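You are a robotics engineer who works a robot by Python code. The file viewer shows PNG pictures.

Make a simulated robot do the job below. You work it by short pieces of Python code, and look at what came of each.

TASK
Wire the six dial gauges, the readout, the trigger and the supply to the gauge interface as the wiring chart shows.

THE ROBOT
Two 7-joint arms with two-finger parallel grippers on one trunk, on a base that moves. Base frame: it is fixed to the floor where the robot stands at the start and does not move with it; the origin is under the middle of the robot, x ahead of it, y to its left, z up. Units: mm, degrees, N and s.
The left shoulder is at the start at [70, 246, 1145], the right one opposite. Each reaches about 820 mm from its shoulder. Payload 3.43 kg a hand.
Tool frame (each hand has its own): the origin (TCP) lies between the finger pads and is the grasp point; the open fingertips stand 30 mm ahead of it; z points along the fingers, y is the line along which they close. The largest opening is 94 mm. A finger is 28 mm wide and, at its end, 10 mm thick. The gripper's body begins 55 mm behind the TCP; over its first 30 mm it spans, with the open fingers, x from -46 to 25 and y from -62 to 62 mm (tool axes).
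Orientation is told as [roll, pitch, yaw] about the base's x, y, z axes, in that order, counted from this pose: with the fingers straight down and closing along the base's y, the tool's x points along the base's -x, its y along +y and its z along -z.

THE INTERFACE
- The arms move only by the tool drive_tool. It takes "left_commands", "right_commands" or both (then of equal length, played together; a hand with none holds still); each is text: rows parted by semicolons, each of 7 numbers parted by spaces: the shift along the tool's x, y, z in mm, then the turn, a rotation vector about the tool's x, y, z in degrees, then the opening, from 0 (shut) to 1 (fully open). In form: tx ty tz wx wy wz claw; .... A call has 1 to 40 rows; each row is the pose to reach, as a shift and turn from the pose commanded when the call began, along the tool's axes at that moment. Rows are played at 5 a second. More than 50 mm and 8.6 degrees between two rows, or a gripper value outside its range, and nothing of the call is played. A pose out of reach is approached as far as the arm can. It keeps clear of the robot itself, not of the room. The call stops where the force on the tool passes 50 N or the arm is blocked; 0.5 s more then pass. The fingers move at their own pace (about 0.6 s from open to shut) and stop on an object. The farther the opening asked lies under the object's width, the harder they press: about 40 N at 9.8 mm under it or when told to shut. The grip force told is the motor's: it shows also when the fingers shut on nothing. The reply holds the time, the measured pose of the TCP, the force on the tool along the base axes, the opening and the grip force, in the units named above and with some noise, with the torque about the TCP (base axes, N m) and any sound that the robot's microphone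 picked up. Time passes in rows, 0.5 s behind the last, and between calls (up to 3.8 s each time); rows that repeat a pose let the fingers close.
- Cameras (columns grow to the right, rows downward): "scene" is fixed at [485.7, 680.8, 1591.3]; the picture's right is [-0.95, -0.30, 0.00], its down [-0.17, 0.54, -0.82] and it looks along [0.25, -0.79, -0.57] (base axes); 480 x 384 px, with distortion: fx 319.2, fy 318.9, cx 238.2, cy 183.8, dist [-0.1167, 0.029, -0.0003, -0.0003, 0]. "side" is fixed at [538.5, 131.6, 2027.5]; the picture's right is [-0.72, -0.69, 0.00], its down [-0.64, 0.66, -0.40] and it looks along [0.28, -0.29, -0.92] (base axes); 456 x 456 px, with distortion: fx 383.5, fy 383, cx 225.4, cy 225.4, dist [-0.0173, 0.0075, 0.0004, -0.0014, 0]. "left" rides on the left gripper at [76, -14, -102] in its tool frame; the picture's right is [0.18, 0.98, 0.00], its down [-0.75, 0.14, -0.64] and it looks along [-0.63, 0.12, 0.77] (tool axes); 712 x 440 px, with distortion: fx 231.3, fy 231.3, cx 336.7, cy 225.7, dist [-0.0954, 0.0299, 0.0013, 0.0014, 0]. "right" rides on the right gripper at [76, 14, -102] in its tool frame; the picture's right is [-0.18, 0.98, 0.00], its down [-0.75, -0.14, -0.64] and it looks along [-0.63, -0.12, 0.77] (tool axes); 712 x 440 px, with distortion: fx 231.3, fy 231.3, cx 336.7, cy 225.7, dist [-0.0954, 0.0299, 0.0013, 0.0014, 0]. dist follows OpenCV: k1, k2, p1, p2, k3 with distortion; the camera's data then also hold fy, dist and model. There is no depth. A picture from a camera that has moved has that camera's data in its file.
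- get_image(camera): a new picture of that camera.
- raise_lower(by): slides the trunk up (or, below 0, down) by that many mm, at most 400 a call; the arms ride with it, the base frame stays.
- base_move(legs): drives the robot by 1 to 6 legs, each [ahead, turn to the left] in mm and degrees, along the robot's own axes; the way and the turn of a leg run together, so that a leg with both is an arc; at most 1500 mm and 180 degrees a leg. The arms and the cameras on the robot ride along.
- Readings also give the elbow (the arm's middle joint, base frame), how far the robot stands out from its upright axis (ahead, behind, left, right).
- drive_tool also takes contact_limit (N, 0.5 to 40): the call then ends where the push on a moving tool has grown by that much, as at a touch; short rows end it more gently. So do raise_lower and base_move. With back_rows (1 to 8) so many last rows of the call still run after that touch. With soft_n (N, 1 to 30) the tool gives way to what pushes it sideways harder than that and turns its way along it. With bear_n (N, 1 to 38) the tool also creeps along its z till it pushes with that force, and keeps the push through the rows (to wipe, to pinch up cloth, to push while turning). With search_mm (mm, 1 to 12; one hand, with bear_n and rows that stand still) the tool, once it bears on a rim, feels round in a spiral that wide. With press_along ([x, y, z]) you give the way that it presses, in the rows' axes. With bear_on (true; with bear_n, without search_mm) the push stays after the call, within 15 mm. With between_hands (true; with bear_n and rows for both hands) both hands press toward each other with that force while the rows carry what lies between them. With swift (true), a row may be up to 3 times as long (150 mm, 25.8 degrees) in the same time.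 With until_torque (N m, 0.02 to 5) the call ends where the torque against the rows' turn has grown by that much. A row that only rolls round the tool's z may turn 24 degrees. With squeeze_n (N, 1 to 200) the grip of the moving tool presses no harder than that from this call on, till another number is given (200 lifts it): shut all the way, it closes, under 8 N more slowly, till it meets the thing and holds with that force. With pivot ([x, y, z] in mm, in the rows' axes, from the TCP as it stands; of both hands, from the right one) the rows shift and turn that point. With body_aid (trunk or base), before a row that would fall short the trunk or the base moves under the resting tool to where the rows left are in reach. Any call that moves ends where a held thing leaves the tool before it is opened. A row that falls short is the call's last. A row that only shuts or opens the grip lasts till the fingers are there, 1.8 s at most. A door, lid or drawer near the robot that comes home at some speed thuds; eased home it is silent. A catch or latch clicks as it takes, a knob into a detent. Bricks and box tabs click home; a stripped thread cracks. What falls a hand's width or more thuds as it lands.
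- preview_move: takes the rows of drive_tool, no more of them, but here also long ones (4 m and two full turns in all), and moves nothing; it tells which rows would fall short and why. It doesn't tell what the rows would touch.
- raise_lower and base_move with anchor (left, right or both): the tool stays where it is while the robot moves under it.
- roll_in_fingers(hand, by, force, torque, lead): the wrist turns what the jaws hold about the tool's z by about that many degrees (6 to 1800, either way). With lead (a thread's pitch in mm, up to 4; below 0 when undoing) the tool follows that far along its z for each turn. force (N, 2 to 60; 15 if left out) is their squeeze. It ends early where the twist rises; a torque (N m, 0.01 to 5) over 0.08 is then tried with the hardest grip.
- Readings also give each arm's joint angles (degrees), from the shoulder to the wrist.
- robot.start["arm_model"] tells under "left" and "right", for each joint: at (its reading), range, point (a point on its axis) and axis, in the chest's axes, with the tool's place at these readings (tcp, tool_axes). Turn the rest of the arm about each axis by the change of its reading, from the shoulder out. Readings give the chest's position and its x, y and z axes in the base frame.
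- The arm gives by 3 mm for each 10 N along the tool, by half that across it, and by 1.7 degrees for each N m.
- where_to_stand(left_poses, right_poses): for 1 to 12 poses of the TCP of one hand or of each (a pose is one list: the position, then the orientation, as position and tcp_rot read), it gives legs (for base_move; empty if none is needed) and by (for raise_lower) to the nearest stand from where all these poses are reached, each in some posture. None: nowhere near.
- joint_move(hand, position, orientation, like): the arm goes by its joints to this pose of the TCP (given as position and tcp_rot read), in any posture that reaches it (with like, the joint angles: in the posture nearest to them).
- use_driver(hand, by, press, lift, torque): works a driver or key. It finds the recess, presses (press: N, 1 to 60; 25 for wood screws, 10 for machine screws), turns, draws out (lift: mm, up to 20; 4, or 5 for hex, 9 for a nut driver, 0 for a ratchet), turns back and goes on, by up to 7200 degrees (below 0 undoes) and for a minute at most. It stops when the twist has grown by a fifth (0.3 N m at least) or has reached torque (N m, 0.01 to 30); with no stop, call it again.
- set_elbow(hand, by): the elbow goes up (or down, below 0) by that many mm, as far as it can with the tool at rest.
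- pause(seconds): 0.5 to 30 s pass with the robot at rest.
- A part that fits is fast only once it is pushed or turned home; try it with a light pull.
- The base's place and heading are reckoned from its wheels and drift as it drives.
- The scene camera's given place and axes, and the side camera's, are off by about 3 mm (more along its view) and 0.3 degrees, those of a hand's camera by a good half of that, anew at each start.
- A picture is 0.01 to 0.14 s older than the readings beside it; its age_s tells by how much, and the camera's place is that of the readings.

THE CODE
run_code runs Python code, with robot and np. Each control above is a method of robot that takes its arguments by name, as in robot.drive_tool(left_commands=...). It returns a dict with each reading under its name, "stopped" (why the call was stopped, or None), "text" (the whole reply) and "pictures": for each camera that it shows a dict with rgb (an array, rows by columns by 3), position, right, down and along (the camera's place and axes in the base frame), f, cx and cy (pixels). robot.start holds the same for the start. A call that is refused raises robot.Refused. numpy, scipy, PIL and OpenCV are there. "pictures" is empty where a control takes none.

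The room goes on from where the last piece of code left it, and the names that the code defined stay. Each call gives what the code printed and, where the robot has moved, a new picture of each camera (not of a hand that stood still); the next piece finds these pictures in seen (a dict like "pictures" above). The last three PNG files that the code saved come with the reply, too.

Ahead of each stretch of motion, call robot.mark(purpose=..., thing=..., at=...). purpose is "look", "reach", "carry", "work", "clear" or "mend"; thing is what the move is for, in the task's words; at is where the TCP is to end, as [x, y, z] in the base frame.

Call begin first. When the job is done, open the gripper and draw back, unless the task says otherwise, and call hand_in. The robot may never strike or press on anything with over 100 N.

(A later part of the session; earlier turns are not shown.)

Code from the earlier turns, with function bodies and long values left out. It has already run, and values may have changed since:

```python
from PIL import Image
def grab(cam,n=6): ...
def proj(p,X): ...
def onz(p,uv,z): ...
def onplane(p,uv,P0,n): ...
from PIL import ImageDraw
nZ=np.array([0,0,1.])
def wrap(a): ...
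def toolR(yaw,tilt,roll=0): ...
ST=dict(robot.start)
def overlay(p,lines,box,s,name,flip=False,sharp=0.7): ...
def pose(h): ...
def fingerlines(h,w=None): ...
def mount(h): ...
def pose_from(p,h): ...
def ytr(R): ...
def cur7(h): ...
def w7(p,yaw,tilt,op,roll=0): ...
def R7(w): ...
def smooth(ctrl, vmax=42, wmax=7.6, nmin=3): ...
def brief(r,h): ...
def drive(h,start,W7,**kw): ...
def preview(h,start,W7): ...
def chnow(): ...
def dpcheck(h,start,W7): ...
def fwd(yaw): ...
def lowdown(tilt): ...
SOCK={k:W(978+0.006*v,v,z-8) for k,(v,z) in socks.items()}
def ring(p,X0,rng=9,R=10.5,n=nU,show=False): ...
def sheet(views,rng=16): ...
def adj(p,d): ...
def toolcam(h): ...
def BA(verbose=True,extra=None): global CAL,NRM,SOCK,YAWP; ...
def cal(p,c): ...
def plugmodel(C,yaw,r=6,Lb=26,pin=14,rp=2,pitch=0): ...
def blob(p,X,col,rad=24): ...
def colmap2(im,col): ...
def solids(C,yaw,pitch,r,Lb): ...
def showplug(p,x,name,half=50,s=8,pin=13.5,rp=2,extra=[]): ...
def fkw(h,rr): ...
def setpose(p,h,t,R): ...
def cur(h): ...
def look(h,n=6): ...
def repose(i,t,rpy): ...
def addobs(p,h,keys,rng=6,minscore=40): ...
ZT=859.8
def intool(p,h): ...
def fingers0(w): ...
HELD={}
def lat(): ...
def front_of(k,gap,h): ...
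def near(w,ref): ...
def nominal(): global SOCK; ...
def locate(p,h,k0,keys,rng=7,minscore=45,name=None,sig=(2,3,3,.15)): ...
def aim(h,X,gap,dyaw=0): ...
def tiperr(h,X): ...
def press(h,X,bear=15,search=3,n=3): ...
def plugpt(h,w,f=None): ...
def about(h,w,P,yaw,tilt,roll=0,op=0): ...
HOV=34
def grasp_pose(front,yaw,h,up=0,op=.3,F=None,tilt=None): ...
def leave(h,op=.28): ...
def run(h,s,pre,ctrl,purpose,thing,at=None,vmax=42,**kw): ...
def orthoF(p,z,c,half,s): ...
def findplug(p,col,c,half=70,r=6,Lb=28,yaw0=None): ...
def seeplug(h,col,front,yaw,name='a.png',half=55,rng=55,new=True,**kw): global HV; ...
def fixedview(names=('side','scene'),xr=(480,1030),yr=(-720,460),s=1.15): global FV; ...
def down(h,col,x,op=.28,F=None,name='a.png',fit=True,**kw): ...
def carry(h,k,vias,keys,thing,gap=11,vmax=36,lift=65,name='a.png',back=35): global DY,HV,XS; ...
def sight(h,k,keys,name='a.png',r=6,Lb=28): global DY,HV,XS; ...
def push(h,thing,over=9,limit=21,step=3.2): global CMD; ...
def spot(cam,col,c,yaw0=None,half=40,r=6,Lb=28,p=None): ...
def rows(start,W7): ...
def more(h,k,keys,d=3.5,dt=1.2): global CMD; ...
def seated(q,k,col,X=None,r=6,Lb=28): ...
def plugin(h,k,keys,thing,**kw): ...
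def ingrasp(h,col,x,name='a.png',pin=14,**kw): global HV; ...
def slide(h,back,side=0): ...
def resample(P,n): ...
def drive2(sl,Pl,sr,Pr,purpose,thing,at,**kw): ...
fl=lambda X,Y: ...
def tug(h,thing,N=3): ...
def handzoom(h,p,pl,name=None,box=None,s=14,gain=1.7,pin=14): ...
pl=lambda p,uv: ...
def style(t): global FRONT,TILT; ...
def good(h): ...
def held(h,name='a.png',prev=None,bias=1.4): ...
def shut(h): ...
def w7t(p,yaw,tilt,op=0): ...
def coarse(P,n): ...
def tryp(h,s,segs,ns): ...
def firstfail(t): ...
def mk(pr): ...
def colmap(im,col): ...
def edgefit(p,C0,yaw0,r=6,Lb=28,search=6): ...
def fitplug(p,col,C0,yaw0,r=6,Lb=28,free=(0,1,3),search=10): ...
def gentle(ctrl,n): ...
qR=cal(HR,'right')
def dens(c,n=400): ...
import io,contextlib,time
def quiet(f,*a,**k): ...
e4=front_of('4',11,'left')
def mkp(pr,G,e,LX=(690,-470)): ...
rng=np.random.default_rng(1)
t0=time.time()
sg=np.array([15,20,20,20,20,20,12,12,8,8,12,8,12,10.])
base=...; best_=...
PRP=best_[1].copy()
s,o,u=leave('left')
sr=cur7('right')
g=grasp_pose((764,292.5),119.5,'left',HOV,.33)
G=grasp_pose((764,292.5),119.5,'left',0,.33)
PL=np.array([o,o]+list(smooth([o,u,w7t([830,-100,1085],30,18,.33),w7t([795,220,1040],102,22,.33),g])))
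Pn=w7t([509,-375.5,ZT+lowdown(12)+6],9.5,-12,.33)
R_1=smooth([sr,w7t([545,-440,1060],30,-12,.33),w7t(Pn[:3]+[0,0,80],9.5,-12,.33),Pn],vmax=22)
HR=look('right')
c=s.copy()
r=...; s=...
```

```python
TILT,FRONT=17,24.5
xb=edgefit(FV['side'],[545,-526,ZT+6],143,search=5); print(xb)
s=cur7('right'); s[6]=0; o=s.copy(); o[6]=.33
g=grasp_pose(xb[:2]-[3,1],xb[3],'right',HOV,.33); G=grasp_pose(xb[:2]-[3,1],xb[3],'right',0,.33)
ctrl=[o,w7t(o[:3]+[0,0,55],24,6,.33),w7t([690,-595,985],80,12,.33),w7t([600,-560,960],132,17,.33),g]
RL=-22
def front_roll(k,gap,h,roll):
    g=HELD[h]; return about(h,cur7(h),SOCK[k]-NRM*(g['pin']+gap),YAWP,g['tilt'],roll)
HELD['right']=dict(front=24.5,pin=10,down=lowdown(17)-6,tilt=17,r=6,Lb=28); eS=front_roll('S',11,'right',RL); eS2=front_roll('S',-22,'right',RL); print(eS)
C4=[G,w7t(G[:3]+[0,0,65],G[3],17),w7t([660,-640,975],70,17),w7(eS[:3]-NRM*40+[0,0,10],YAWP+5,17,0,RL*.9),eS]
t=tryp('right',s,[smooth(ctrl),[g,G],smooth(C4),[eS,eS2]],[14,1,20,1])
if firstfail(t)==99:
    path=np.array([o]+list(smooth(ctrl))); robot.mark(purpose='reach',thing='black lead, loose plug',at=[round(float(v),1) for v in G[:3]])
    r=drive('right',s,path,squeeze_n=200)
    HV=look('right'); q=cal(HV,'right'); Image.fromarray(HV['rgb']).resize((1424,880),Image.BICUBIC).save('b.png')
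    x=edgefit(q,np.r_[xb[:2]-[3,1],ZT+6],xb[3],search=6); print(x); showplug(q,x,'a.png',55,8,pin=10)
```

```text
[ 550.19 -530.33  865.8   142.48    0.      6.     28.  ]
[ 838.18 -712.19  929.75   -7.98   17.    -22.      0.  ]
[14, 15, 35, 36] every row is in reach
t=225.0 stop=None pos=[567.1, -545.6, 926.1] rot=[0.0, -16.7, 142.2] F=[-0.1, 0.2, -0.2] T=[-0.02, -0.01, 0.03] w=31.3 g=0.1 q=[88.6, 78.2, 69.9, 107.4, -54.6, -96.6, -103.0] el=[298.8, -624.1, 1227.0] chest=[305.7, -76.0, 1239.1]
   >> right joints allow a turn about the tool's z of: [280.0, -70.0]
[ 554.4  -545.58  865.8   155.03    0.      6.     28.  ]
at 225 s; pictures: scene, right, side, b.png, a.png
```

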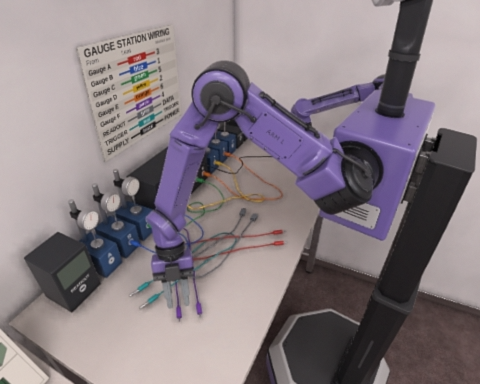

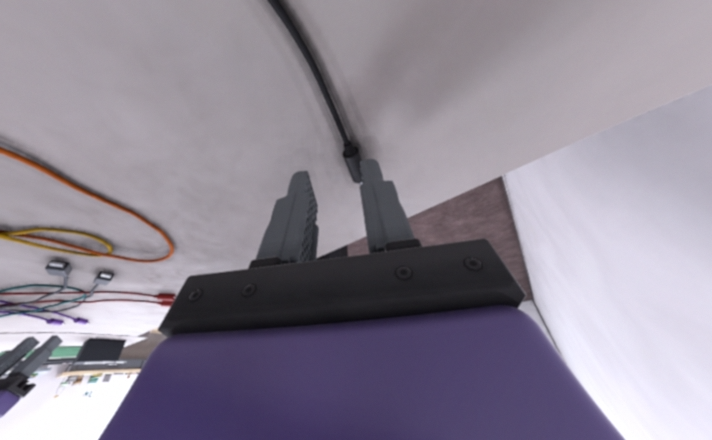

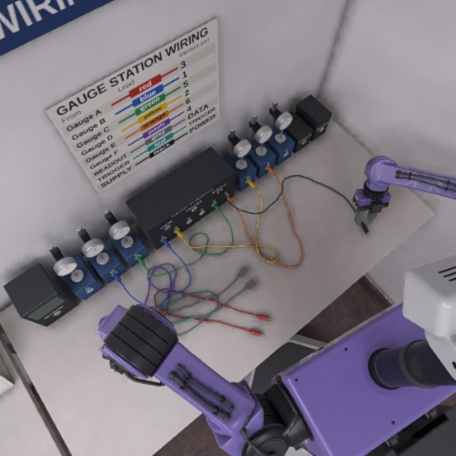

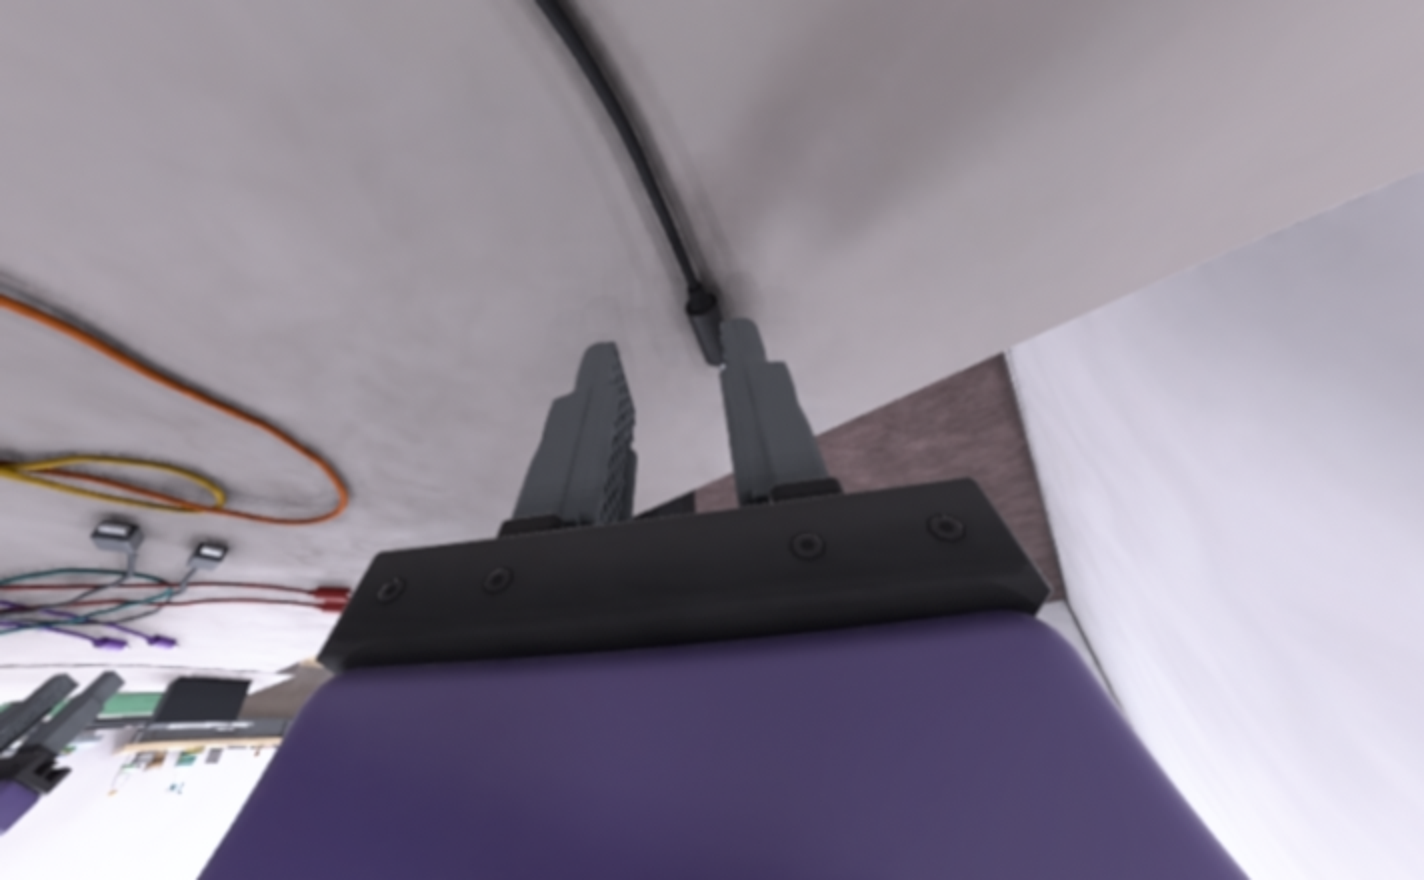

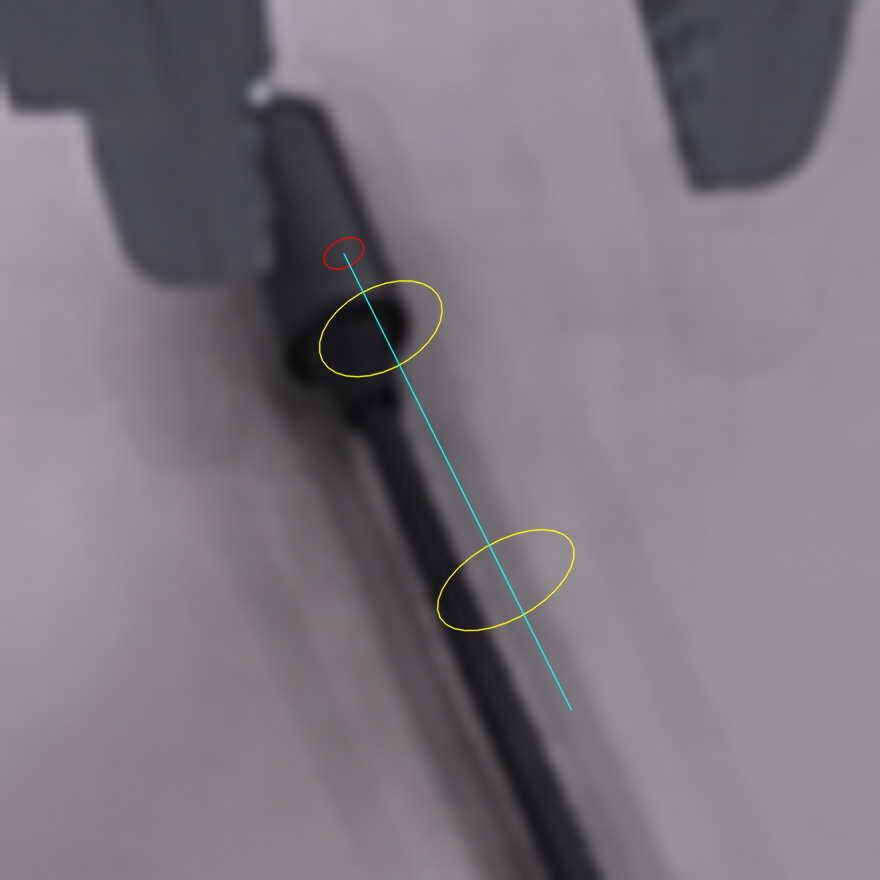

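```python
rear=onz(q,np.array([702,299])/2-.25,ZT+6); print(rear)
x=edgefit(q,rear+fwd(151)*28,151,search=2); print(x); showplug(q,x,'a.png',55,8,pin=10)
FV={c:cal(grab(c,8),c) for c in ('side',)}; print(edgefit(FV['side'],x[:3]+[3,1,0],x[3],search=2))
```

```text
[ 554.2  -550.49  865.8 ]
[ 529.41 -534.8   865.8   149.49    0.      6.     28.  ]
[ 535.61 -534.68  865.8   149.57    0.      6.     28.  ]
at 225 s; pictures: a.png
```

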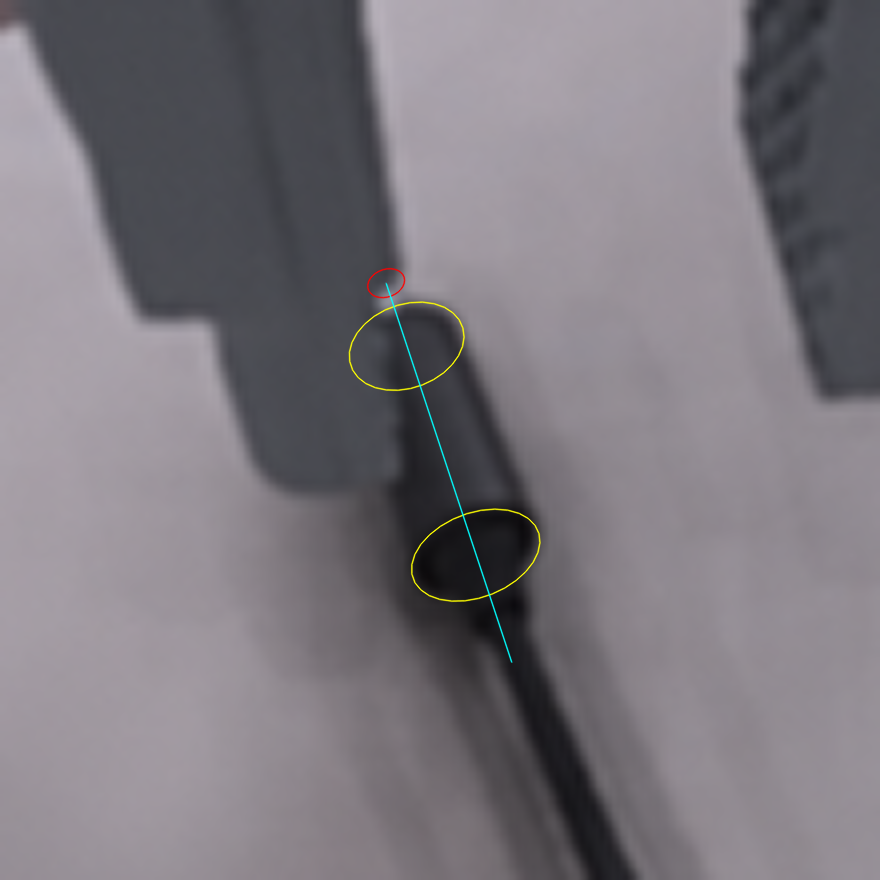

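```python
x[:2]=rear[:2]+fwd(150.5)[:2]*27.3; x[3]=150.5; print(x)
x=down('right','black',x,pin=10)
```

```text
[ 530.44 -537.05  865.8   150.5     0.      6.     28.  ]
t=227.9 stop=stopped in row 10 (right hand): the force on the tool changed by as much as was asked; the commanded pose now lies on the row's line, as far along as the tool got pos=[551.6, -547.4, 892.0] rot=[0.4, -17.1, 150.8] F=[0.0, -0.3, 0.5] T=[-0.03, -0.05, -0.01] w=27.1 g=0.0 q=[85.7, 77.3, 67.4, 107.0, -59.8, -92.8, -112.1] el=[299.3, -621.7, 1221.4] chest=[305.6, -75.9, 1239.0]
   >> right joints allow a turn about the tool's z of: [290.0, -60.0] | stopped in row 10 (right hand): the force on the tool changed by as much as was asked; the commanded pose now lies on the row's line, as far along as the tool got
off [-0.16  1.71 -0.58  0.42  0.1   0.38]
in fingers: front 25.3 side 0.7 dyaw -0.2 z off -0.6
at 228 s; pictures: scene, right, side, a.png
```

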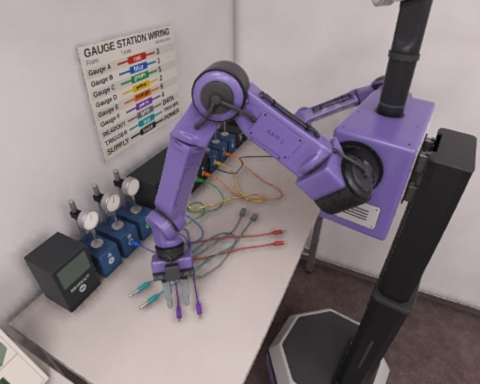

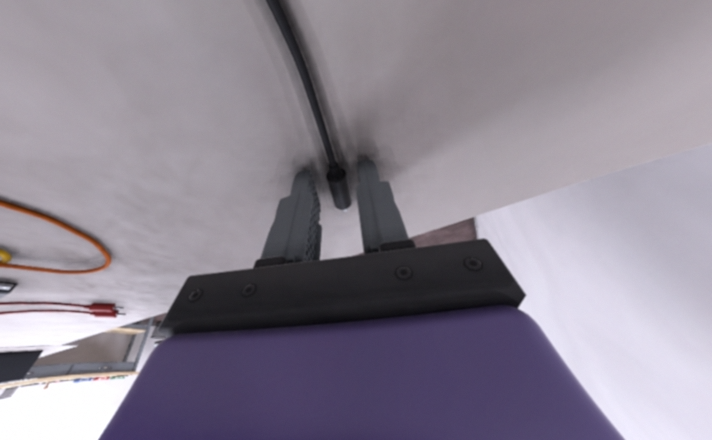

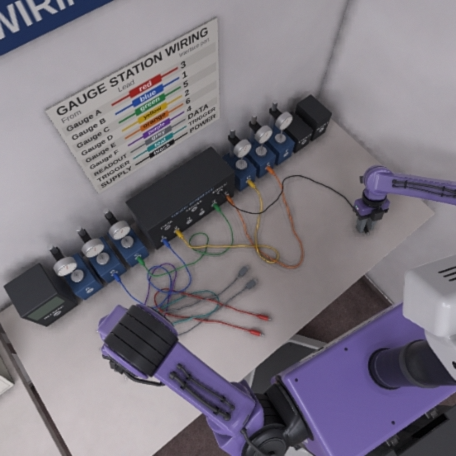

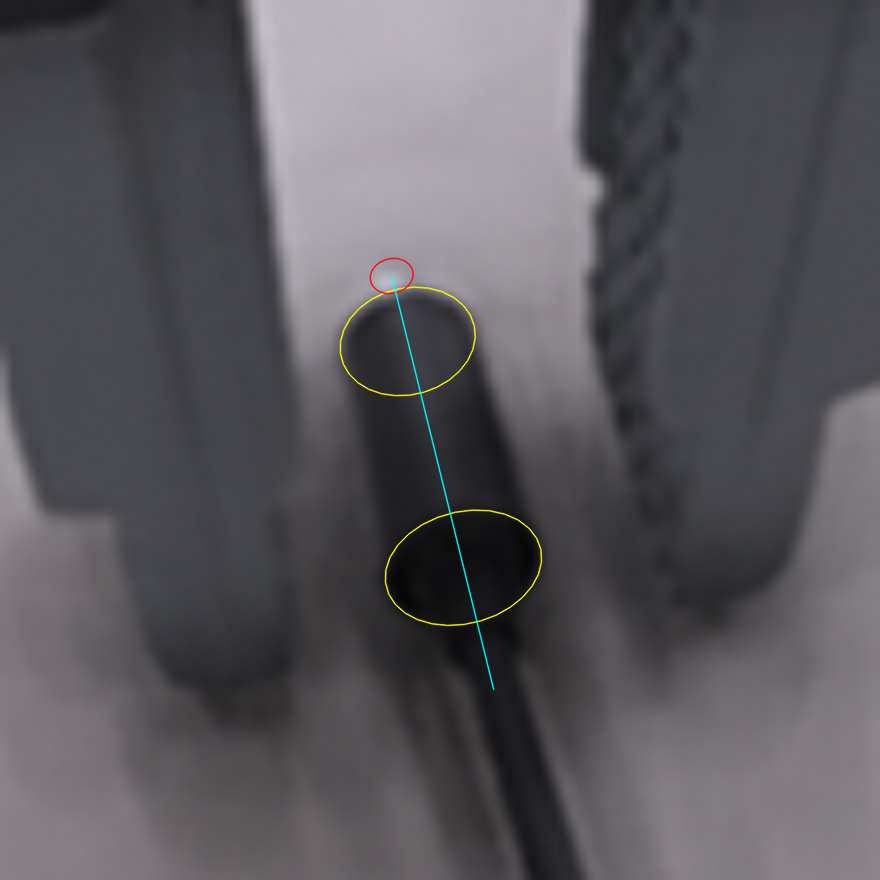

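```python
HB=np.array([[x_,y_,z_] for x_ in (-46,25) for y_ in (-62,62) for z_ in (-55,-85)]+[[x_,y_,z_] for x_ in (50,102) for y_ in (-40,40) for z_ in (-80,-135)]+[[x_,y_,-190] for x_ in (-55,55) for y_ in (-55,55)])
def minv(P): return min(float(((w[:3]+HB@R7(w).T)@lat()).min()) for w in P)
zb=shut('right'); HELD['right']['front']=25.2; HELD['right']['roll']=RL
s=cur7('right'); s[6]=0; print(ST['right_gripper_width'],ST['right_grasp_force'])
eS=near(front_roll('S',11,'right',RL),-8)
C4=[s,w7t(s[:3]+[0,0,75],s[3],17),w7([660,-600,1000],80,17,0,-5),w7([745,-670,975],15,17,0,-15),w7(eS[:3]-NRM*38+[0,0,8],YAWP,17,0,RL),eS]
print('min v',minv(smooth(C4)),SOCK['S']@lat())
Image.fromarray(zb).save('c.png')
if ST['right_gripper_width']>8 and minv(smooth(C4))>-685:
    r=run('right',s,[],C4,'carry','black lead plug to SUPPLY',at=front_roll('S',-10,'right',RL)[:3],vmax=36)
    if r and not r['stopped']: sight('right','S',['S','T','F','E']); held('right','c.png',prev=zb,bias=0)
```

```text
t=228.6 stop=None pos=[551.7, -547.4, 891.9] rot=[0.3, -17.1, 150.8] F=[-0.4, 0.2, -0.1] T=[0.04, 0.02, 0.01] w=11.3 g=39.9 q=[85.7, 77.2, 67.4, 107.0, -59.8, -92.7, -112.1] el=[300.8, -620.2, 1222.3] chest=[305.7, -75.9, 1239.0]
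   >> right joints allow a turn about the tool's z of: [290.0, -60.0]
11.3 39.9
min v -657.6726368532464 -599.034970563122
preview 26 rows: every row is in reach
t=234.2 stop=None pos=[836.8, -713.3, 929.8] rot=[-22.9, -15.7, -1.5] F=[0.3, 0.3, 0.2] T=[0.01, 0.02, 0.04] w=11.3 g=39.6 q=[86.9, 37.3, 63.7, 46.9, -81.3, -60.7, 23.7] el=[488.9, -553.7, 1214.9] chest=[305.5, -77.1, 1240.7]
   >> right joints allow a turn about the tool's z of: [150.0, -190.0]
landed off by [-0.69 -1.21  0.04 -0.05 -0.13  0.  ]
locate S from ['T', 'F'] du dv dz dyaw [-1.09 -0.92 -0.74 -0.05] sd [0.65 0.28 0.3  0.15] res px [-0.02  0.34  0.02 -0.23]
tip in/left/up [-10.49  -0.43   0.71]
at 234 s; pictures: scene, right, side, b.png, a.png, c.png
```

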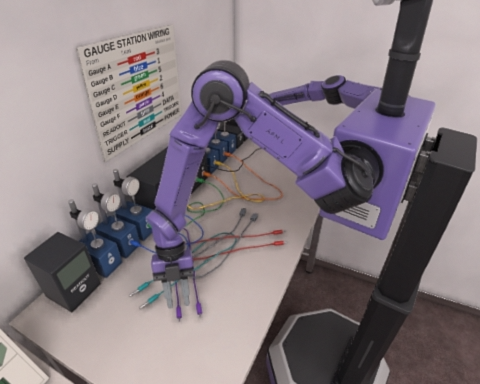

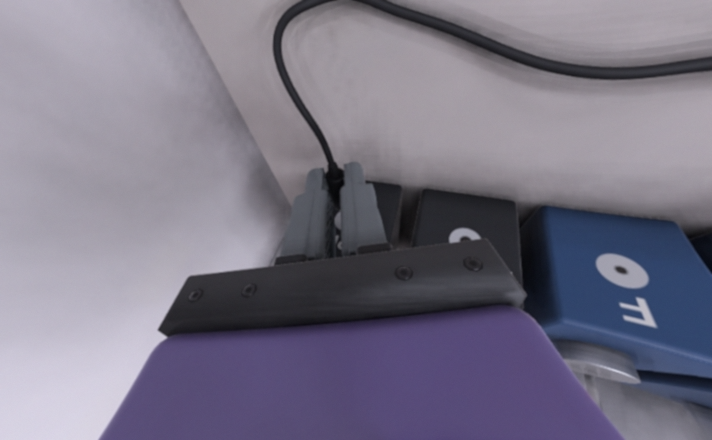

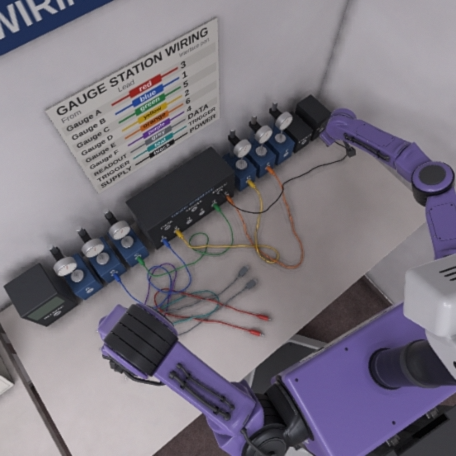

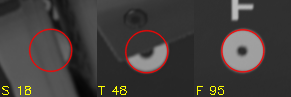

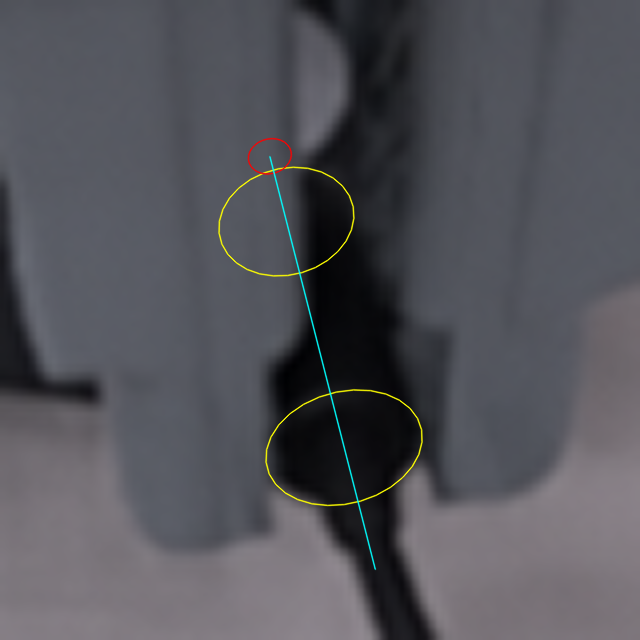

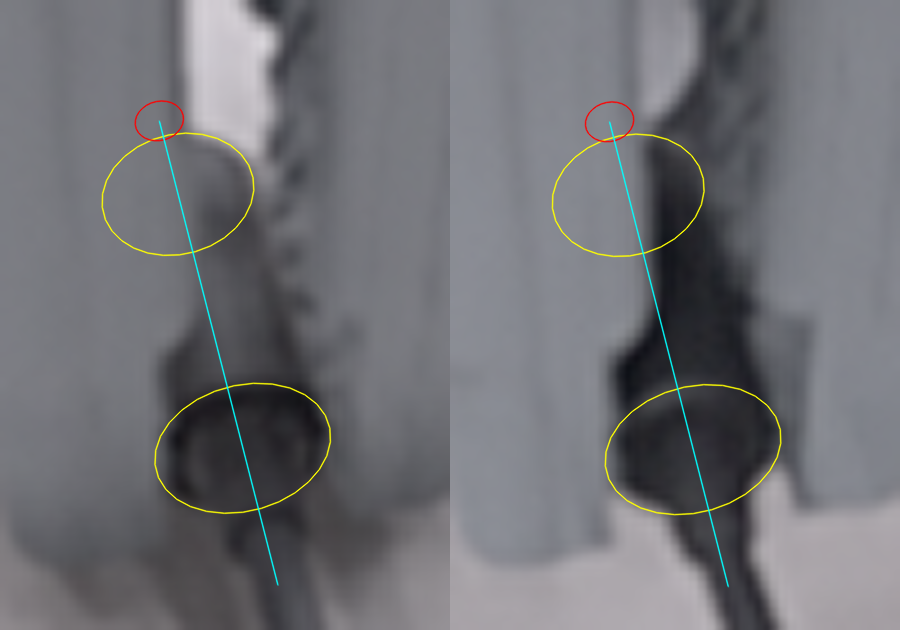

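```python
for k in ['S','T','F','E']:
    r_=ring(qR,SOCK[k],7,n=NRM)
    if r_: X=onplane(qR,r_['uv'],SOCK[k],NRM); d=X-SOCK[k]; print(k,round(r_['score']),round(d@lat(),2),round(d[2],2))
q=cal(HV,'right'); th=np.linspace(0,2*np.pi,60)
def circ(X,r): return X+r*(np.cos(th)[:,None]*lat()+np.sin(th)[:,None]*nZ)
im=Image.fromarray(q['rgb']).crop((320,195,370,260)).resize((700,910),Image.BICUBIC); im=im.point(lambda v:min(255,v*2)); d=ImageDraw.Draw(im)
for rr,cc in ((10,'yellow'),(11.5,'red')): d.line([tuple((u-[320,195]+.5)*14) for u in proj(q,circ(XS,rr))],fill=cc)
im.save('a.png')
```

```text
S 80 0.66 -0.31
T 73 0.35 0.15
F 60 -0.11 0.38
E 31 -0.75 0.87
at 234 s; pictures: a.png
```

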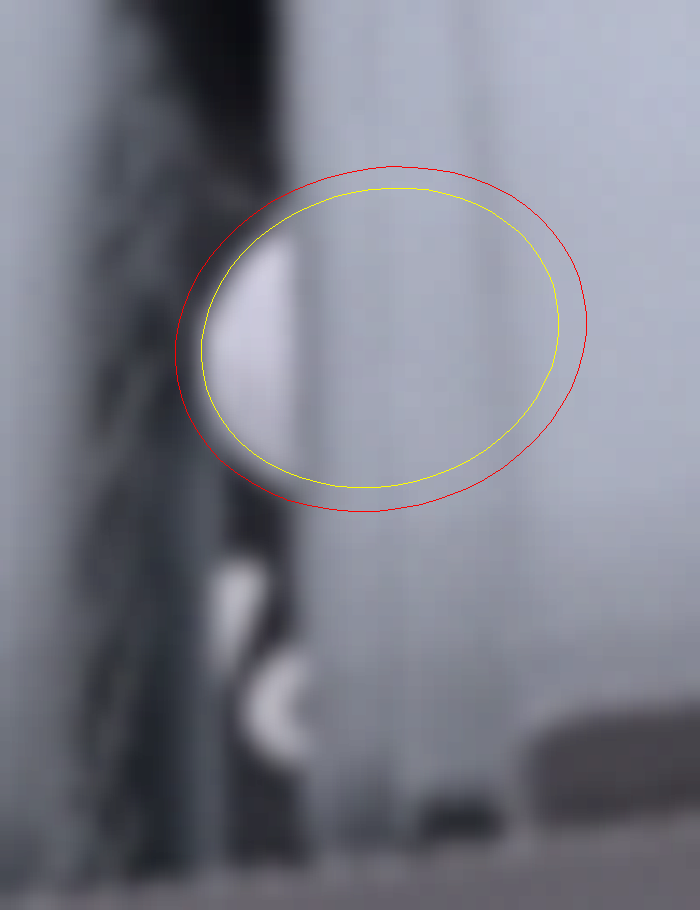

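```python
XS=XS+nZ*.3
f=plugin('right','S',['T','F'],'black lead plug in SUPPLY',over=8)
```

```text
t=236.7 stop=None pos=[858.5, -715.1, 928.5] rot=[-22.4, -15.4, -1.5] F=[-12.2, 4.2, -0.7] T=[0.17, 0.35, -0.03] w=11.4 g=40.0 q=[82.2, 27.4, 67.1, 28.5, -74.8, -61.5, 13.5] el=[519.6, -512.8, 1193.8] chest=[303.0, -75.6, 1240.4]
   >> right joints allow a turn about the tool's z of: [160.0, -180.0] | heard: snap
tip in/left/up [11.12  1.07 -1.19] mean F [-12.41, 5.15, -1.08]
locate S from ['T', 'F'] du dv dz dyaw [-0.86  0.08 -1.01  0.  ] sd [0.5  0.24 0.24 0.13] res px [ 0.    0.03 -0.   -0.01]
tip in/left/up [10.89  0.08 -0.62]
t=238.2 stop=None pos=[858.5, -715.0, 928.8] rot=[-23.0, -16.2, -1.4] F=[6.8, -4.1, 0.7] T=[-0.07, -0.15, 0.02] w=11.3 g=39.8 q=[84.1, 30.7, 64.9, 35.2, -77.4, -59.8, 17.7] el=[509.2, -528.6, 1201.6] chest=[305.5, -76.6, 1242.1]
   >> right joints allow a turn about the tool's z of: [150.0, -190.0]
PULL N 5.5 [ 5.07 -3.3   0.93] depth 10.89 -> [11.24 -0.07  0.29]
at 238 s; pictures: scene, right, side, b.png, a.png
```

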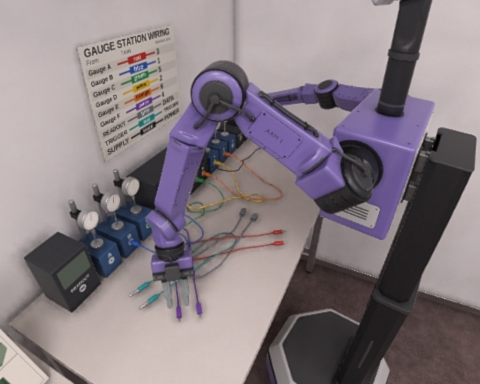

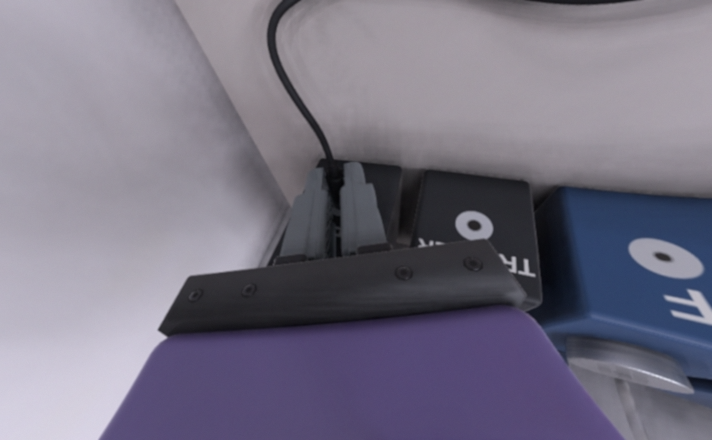

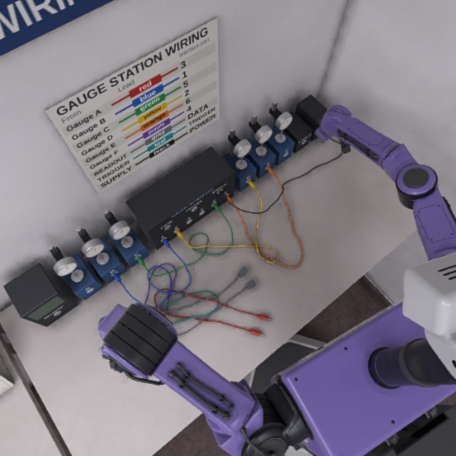

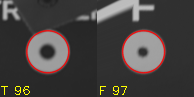

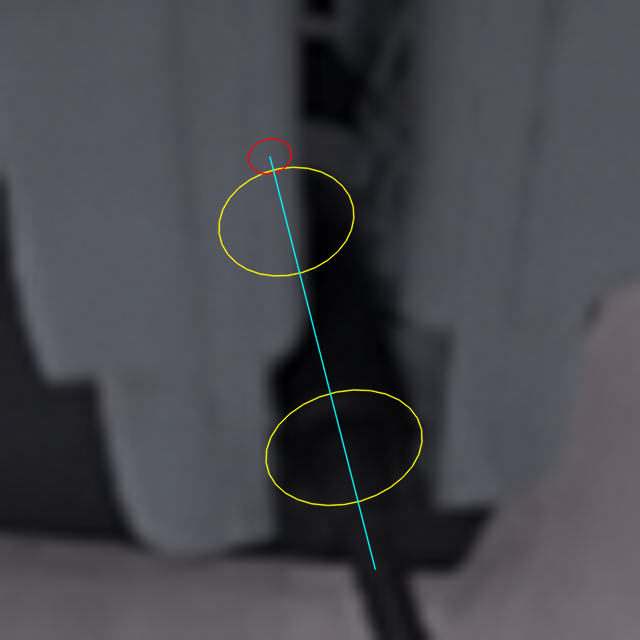

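```python
s=cur7('right'); s[6]=0; o=s.copy(); o[6]=.28; u=o.copy(); u[:3]+=-NRM*22-R7(s)[:,2]*60
pk=w7t([600,-605,1095],0,14,.33)
r=run('right',s,[o],[o,u,w7([760,-660,1050],-5,15,.3,-10),pk],'clear','black lead plug in SUPPLY')
style(22)
x=seeplug('left','purple',(764,292.5),119.5,rng=25)
fixedview(xr=(450,1030),yr=(-760,460),s=1.15).save('b.png')
```

```text
preview 12 rows: every row is in reach
t=242.0 stop=None pos=[600.4, -604.3, 1096.7] rot=[0.3, -13.8, -0.3] F=[0.3, 0.7, 0.1] T=[0.01, -0.03, -0.01] w=30.2 g=0.2 q=[126.0, 95.0, 61.8, 117.9, -58.8, -101.7, 38.3] el=[221.3, -614.8, 1233.3] chest=[306.0, -75.5, 1244.8]
   >> right joints allow a turn about the tool's z of: [130.0, -210.0]
landed off by [ 0.4   0.7   1.7  -0.23 -0.2   0.29]
plug [764.18 293.1  865.8  119.5    0.     6.    28.  ]
at 242 s; pictures: scene, right, side, a.png, b.png
```

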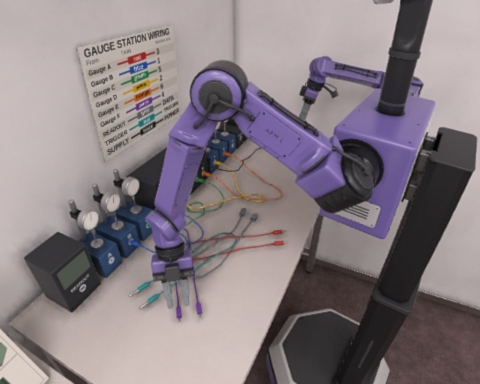

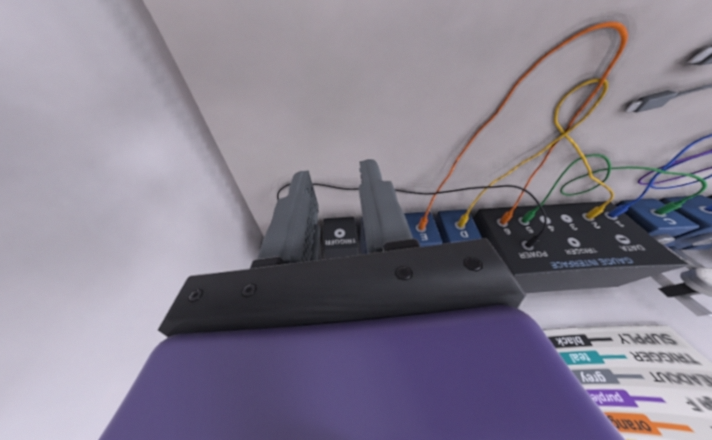

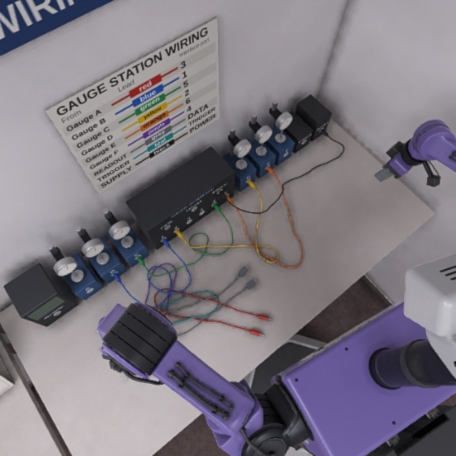

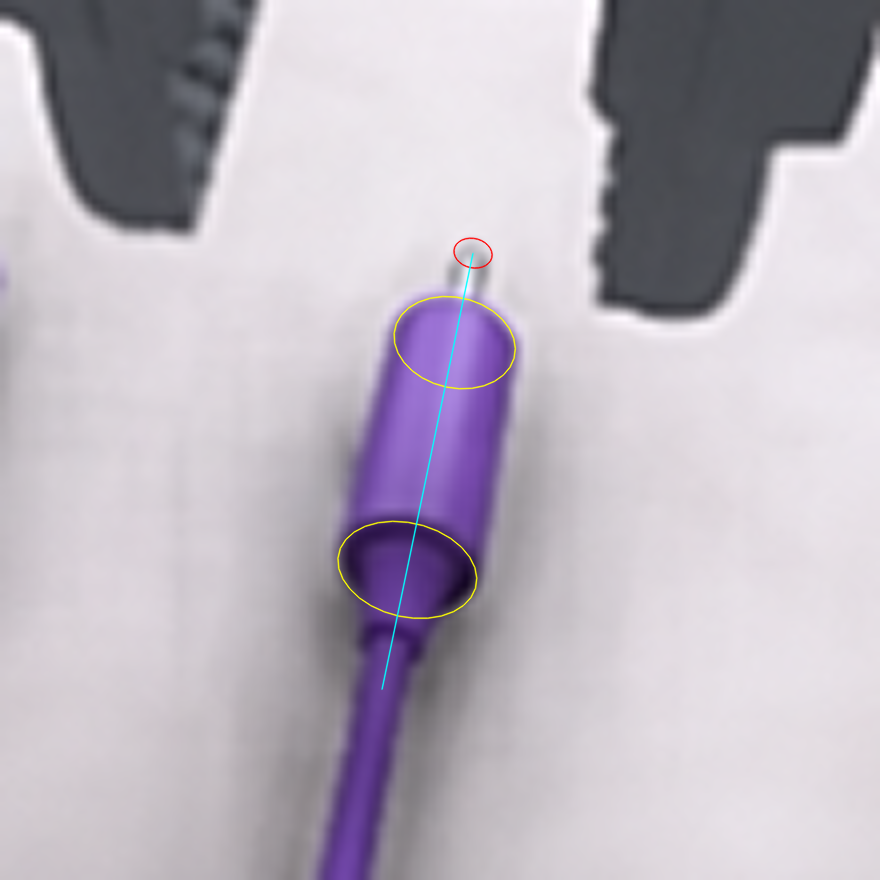

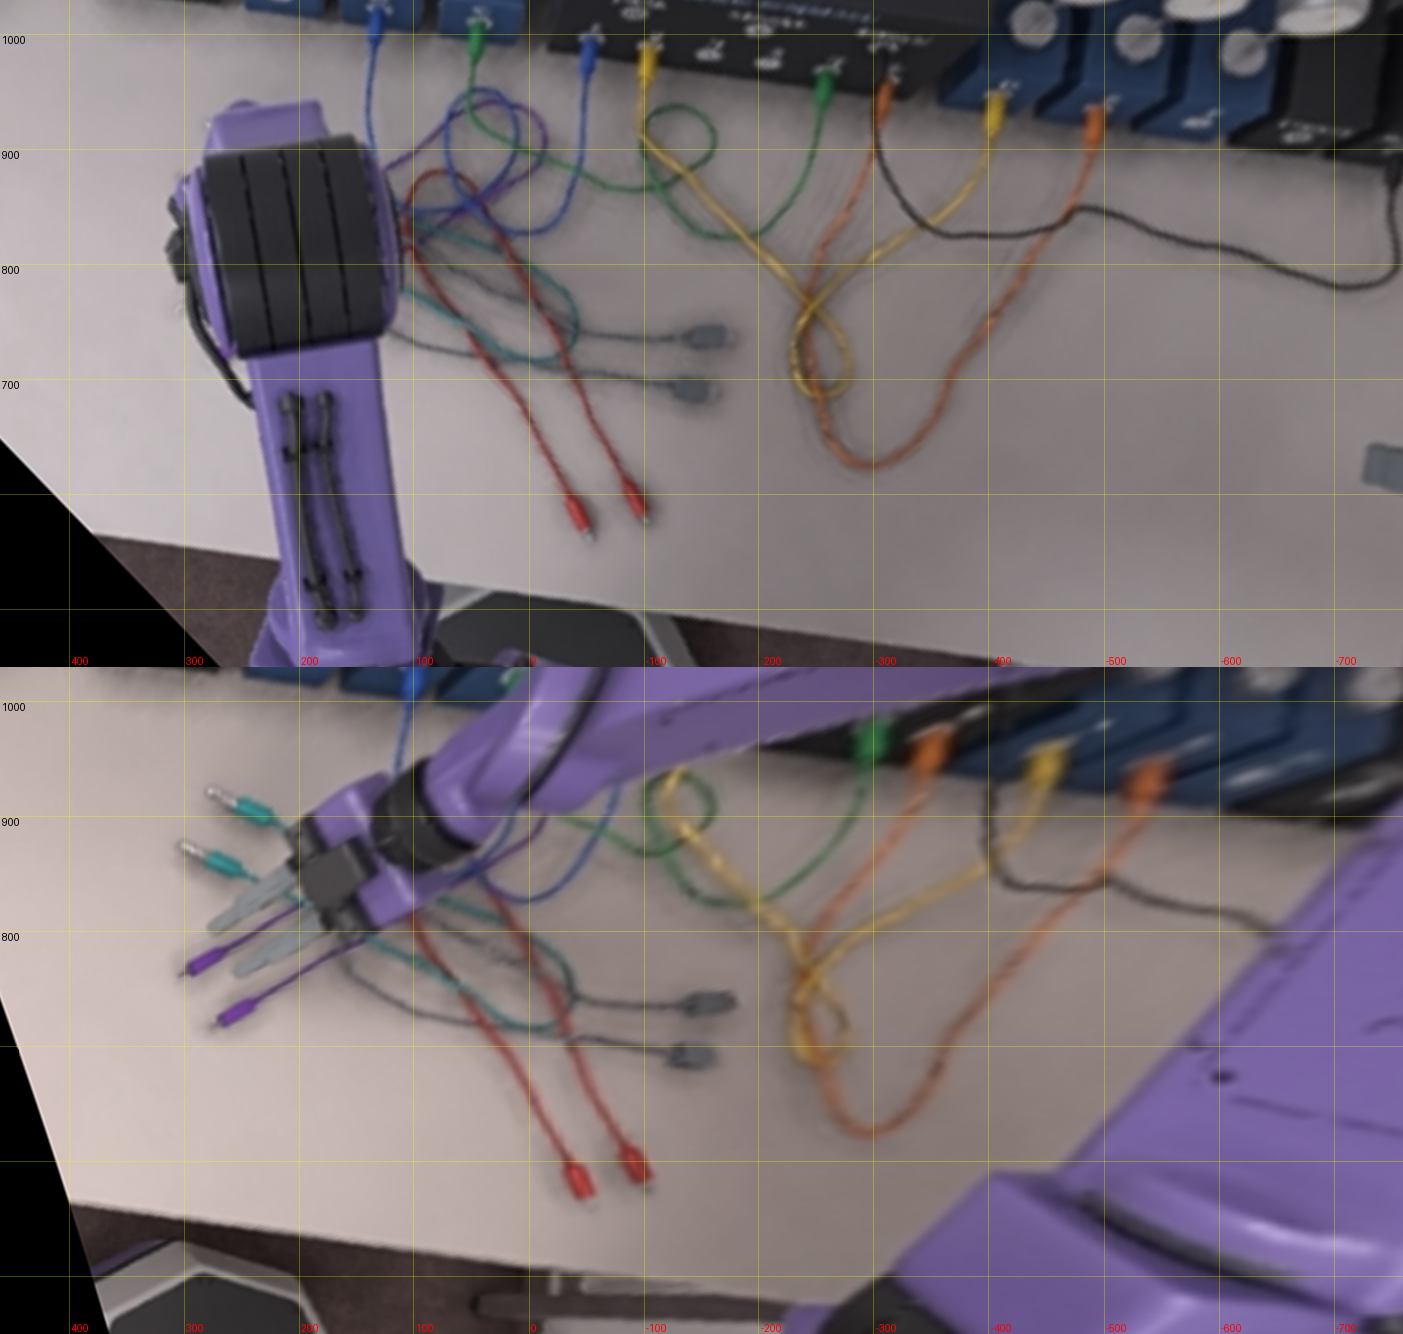

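```python
x=down('left','purple',x)
print(good('left'))
```

```text
t=245.1 stop=stopped in row 10 (left hand): the force on the tool changed by as much as was asked; the commanded pose now lies on the row's line, as far along as the tool got pos=[776.3, 269.2, 893.8] rot=[-0.1, -21.8, 119.5] F=[0.3, 0.8, 0.7] T=[-0.04, 0.01, 0.01] w=27.0 g=0.0 q=[126.4, 18.0, -19.1, 109.3, -26.5, -31.9, 151.5] el=[701.8, 163.0, 1382.0] chest=[305.5, -75.7, 1244.7]
   >> left joints allow a turn about the tool's z of: [360.0, -80.0] | stopped in row 10 (left hand): the force on the tool changed by as much as was asked; the commanded pose now lies on the row's line, as far along as the tool got
off [-0.69 -1.27  0.94 -0.04 -0.2  -0.09]
in fingers: front 25.8 side -1.0 dyaw -0.1 z off 0.9
True
at 245 s; pictures: scene, left, side, a.png
```

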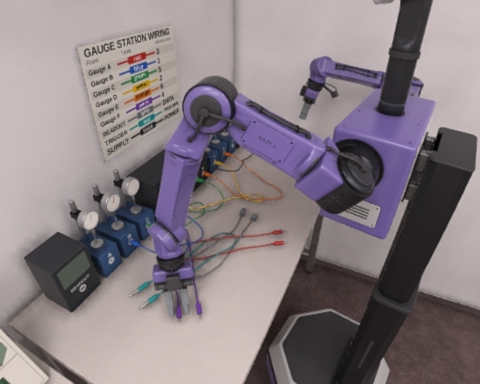

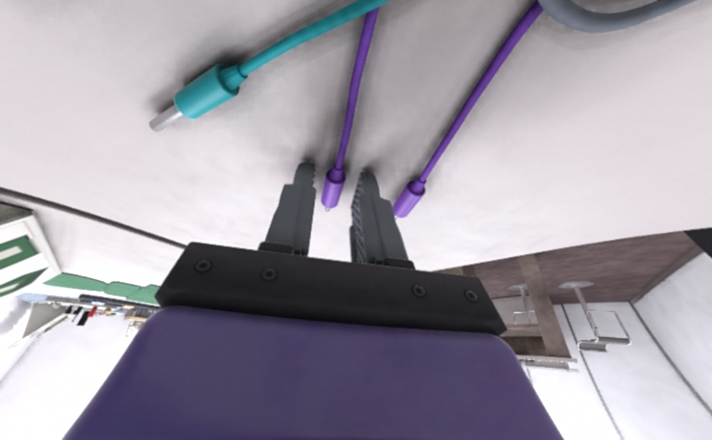

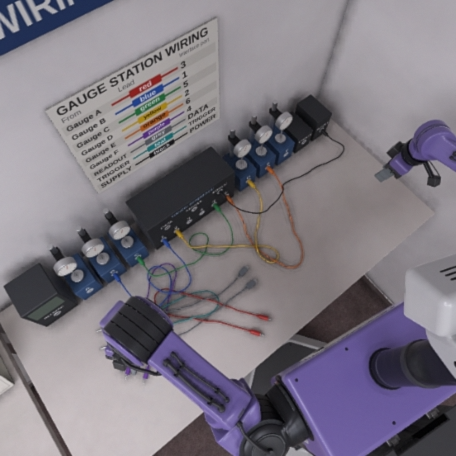

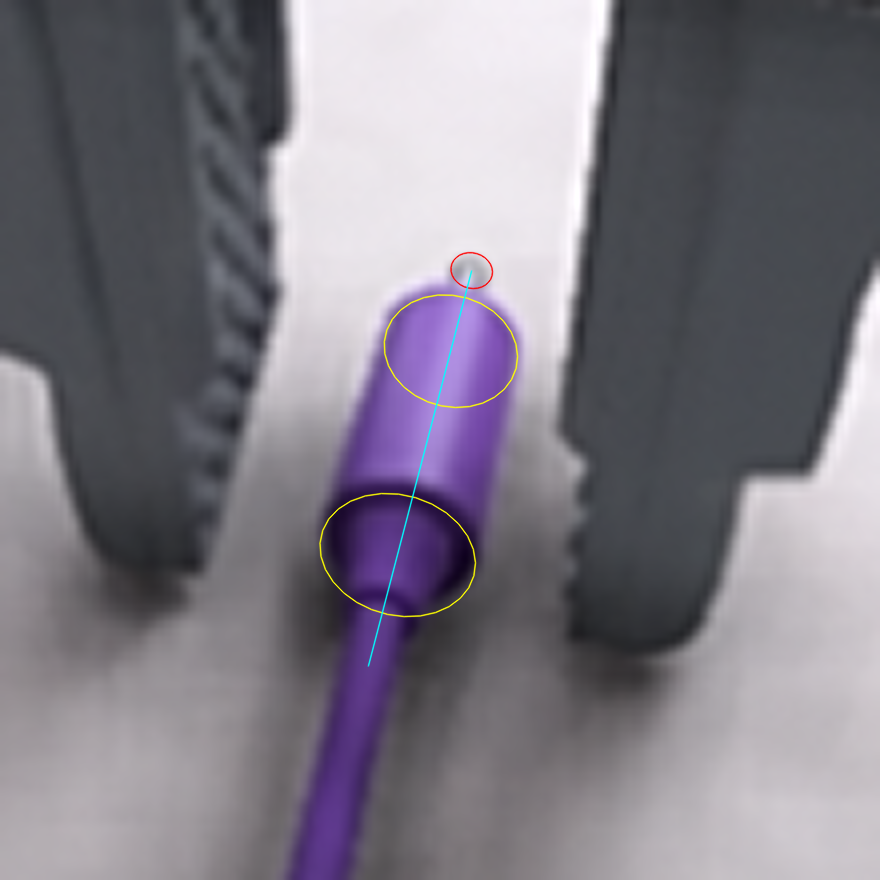

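```python
HELD['left']['front']+=1; zb=shut('left'); Image.fromarray(zb).save('c.png')
s=cur7('left'); s[6]=0; G=s.copy(); e4=front_of('4',11,'left')
up,tr,dn=mkp(PRP,G,e4); t=tryp('left',s,[up,tr,dn],[18,10,12])
X,Y,y1,y2,y3,y4,t1,t2,t3,t4=PRP[:10]
up1=smooth([G,w7t(G[:3]+[5,-8,80],G[3]-6,G[4]),w7t([(X+G[0])/2,(Y+G[1])/2,1070],(G[3]+y1)/2,(G[4]+t1)/2-4),w7t([X,Y,1190],y1,t1),w7t([X,Y,1310],y2+15,t2-10),w7t([X,Y,1400],y2+12,t2+2)],vmax=34)
up2=smooth([up1[-1],w7t([X-10,Y,1520],y3-8,t3),w7t([X-20,Y,1650],y4,t4)],vmax=22)
t=tryp('left',s,[up1,up2,tr,dn],[15,5,9,11])
if firstfail(t)==99 and ST['left_gripper_width']>8 and preview('left',s,up1):
    robot.mark(purpose='carry',thing='purple lead: draw it out of the tangle and take its plug to port 4',at=[round(float(v),1) for v in front_of('4',-14,'left')[:3]])
    r=drive('left',s,up1); print(r['left_mean force'] if 'left_mean force' in r else '')
    p=grab('scene',4); Image.fromarray(p['rgb']).crop((60,60,360,360)).resize((1200,1200),Image.BICUBIC).save('a.png')
```

```text
t=245.6 stop=None pos=[776.1, 270.9, 893.6] rot=[-0.1, -21.8, 119.5] F=[0.1, 0.9, -0.6] T=[0.02, 0.02, 0.0] w=11.5 g=40.1 q=[126.4, 18.1, -19.2, 109.3, -26.5, -31.8, 151.4] el=[701.8, 163.0, 1382.0] chest=[305.5, -75.8, 1244.7]
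   >> left joints allow a turn about the tool's z of: [360.0, -80.0]
[18, 28, 40] every row is in reach
[15, 20, 29, 40] every row is in reach
preview 24 rows: every row is in reach
t=251.1 stop=None pos=[847.0, 94.4, 1399.9] rot=[2.3, -78.7, 3.6] F=[0.6, 0.5, -0.1] T=[-0.04, -0.01, -0.01] w=11.5 g=40.2 q=[155.6, 74.5, 64.1, 134.7, -95.3, -106.8, 107.7] el=[577.7, 380.0, 1331.7] chest=[305.5, -75.5, 1243.6]
   >> left joints allow a turn about the tool's z of: [280.0, -60.0]
at 251 s; pictures: scene, left, side, c.png, a.png
```

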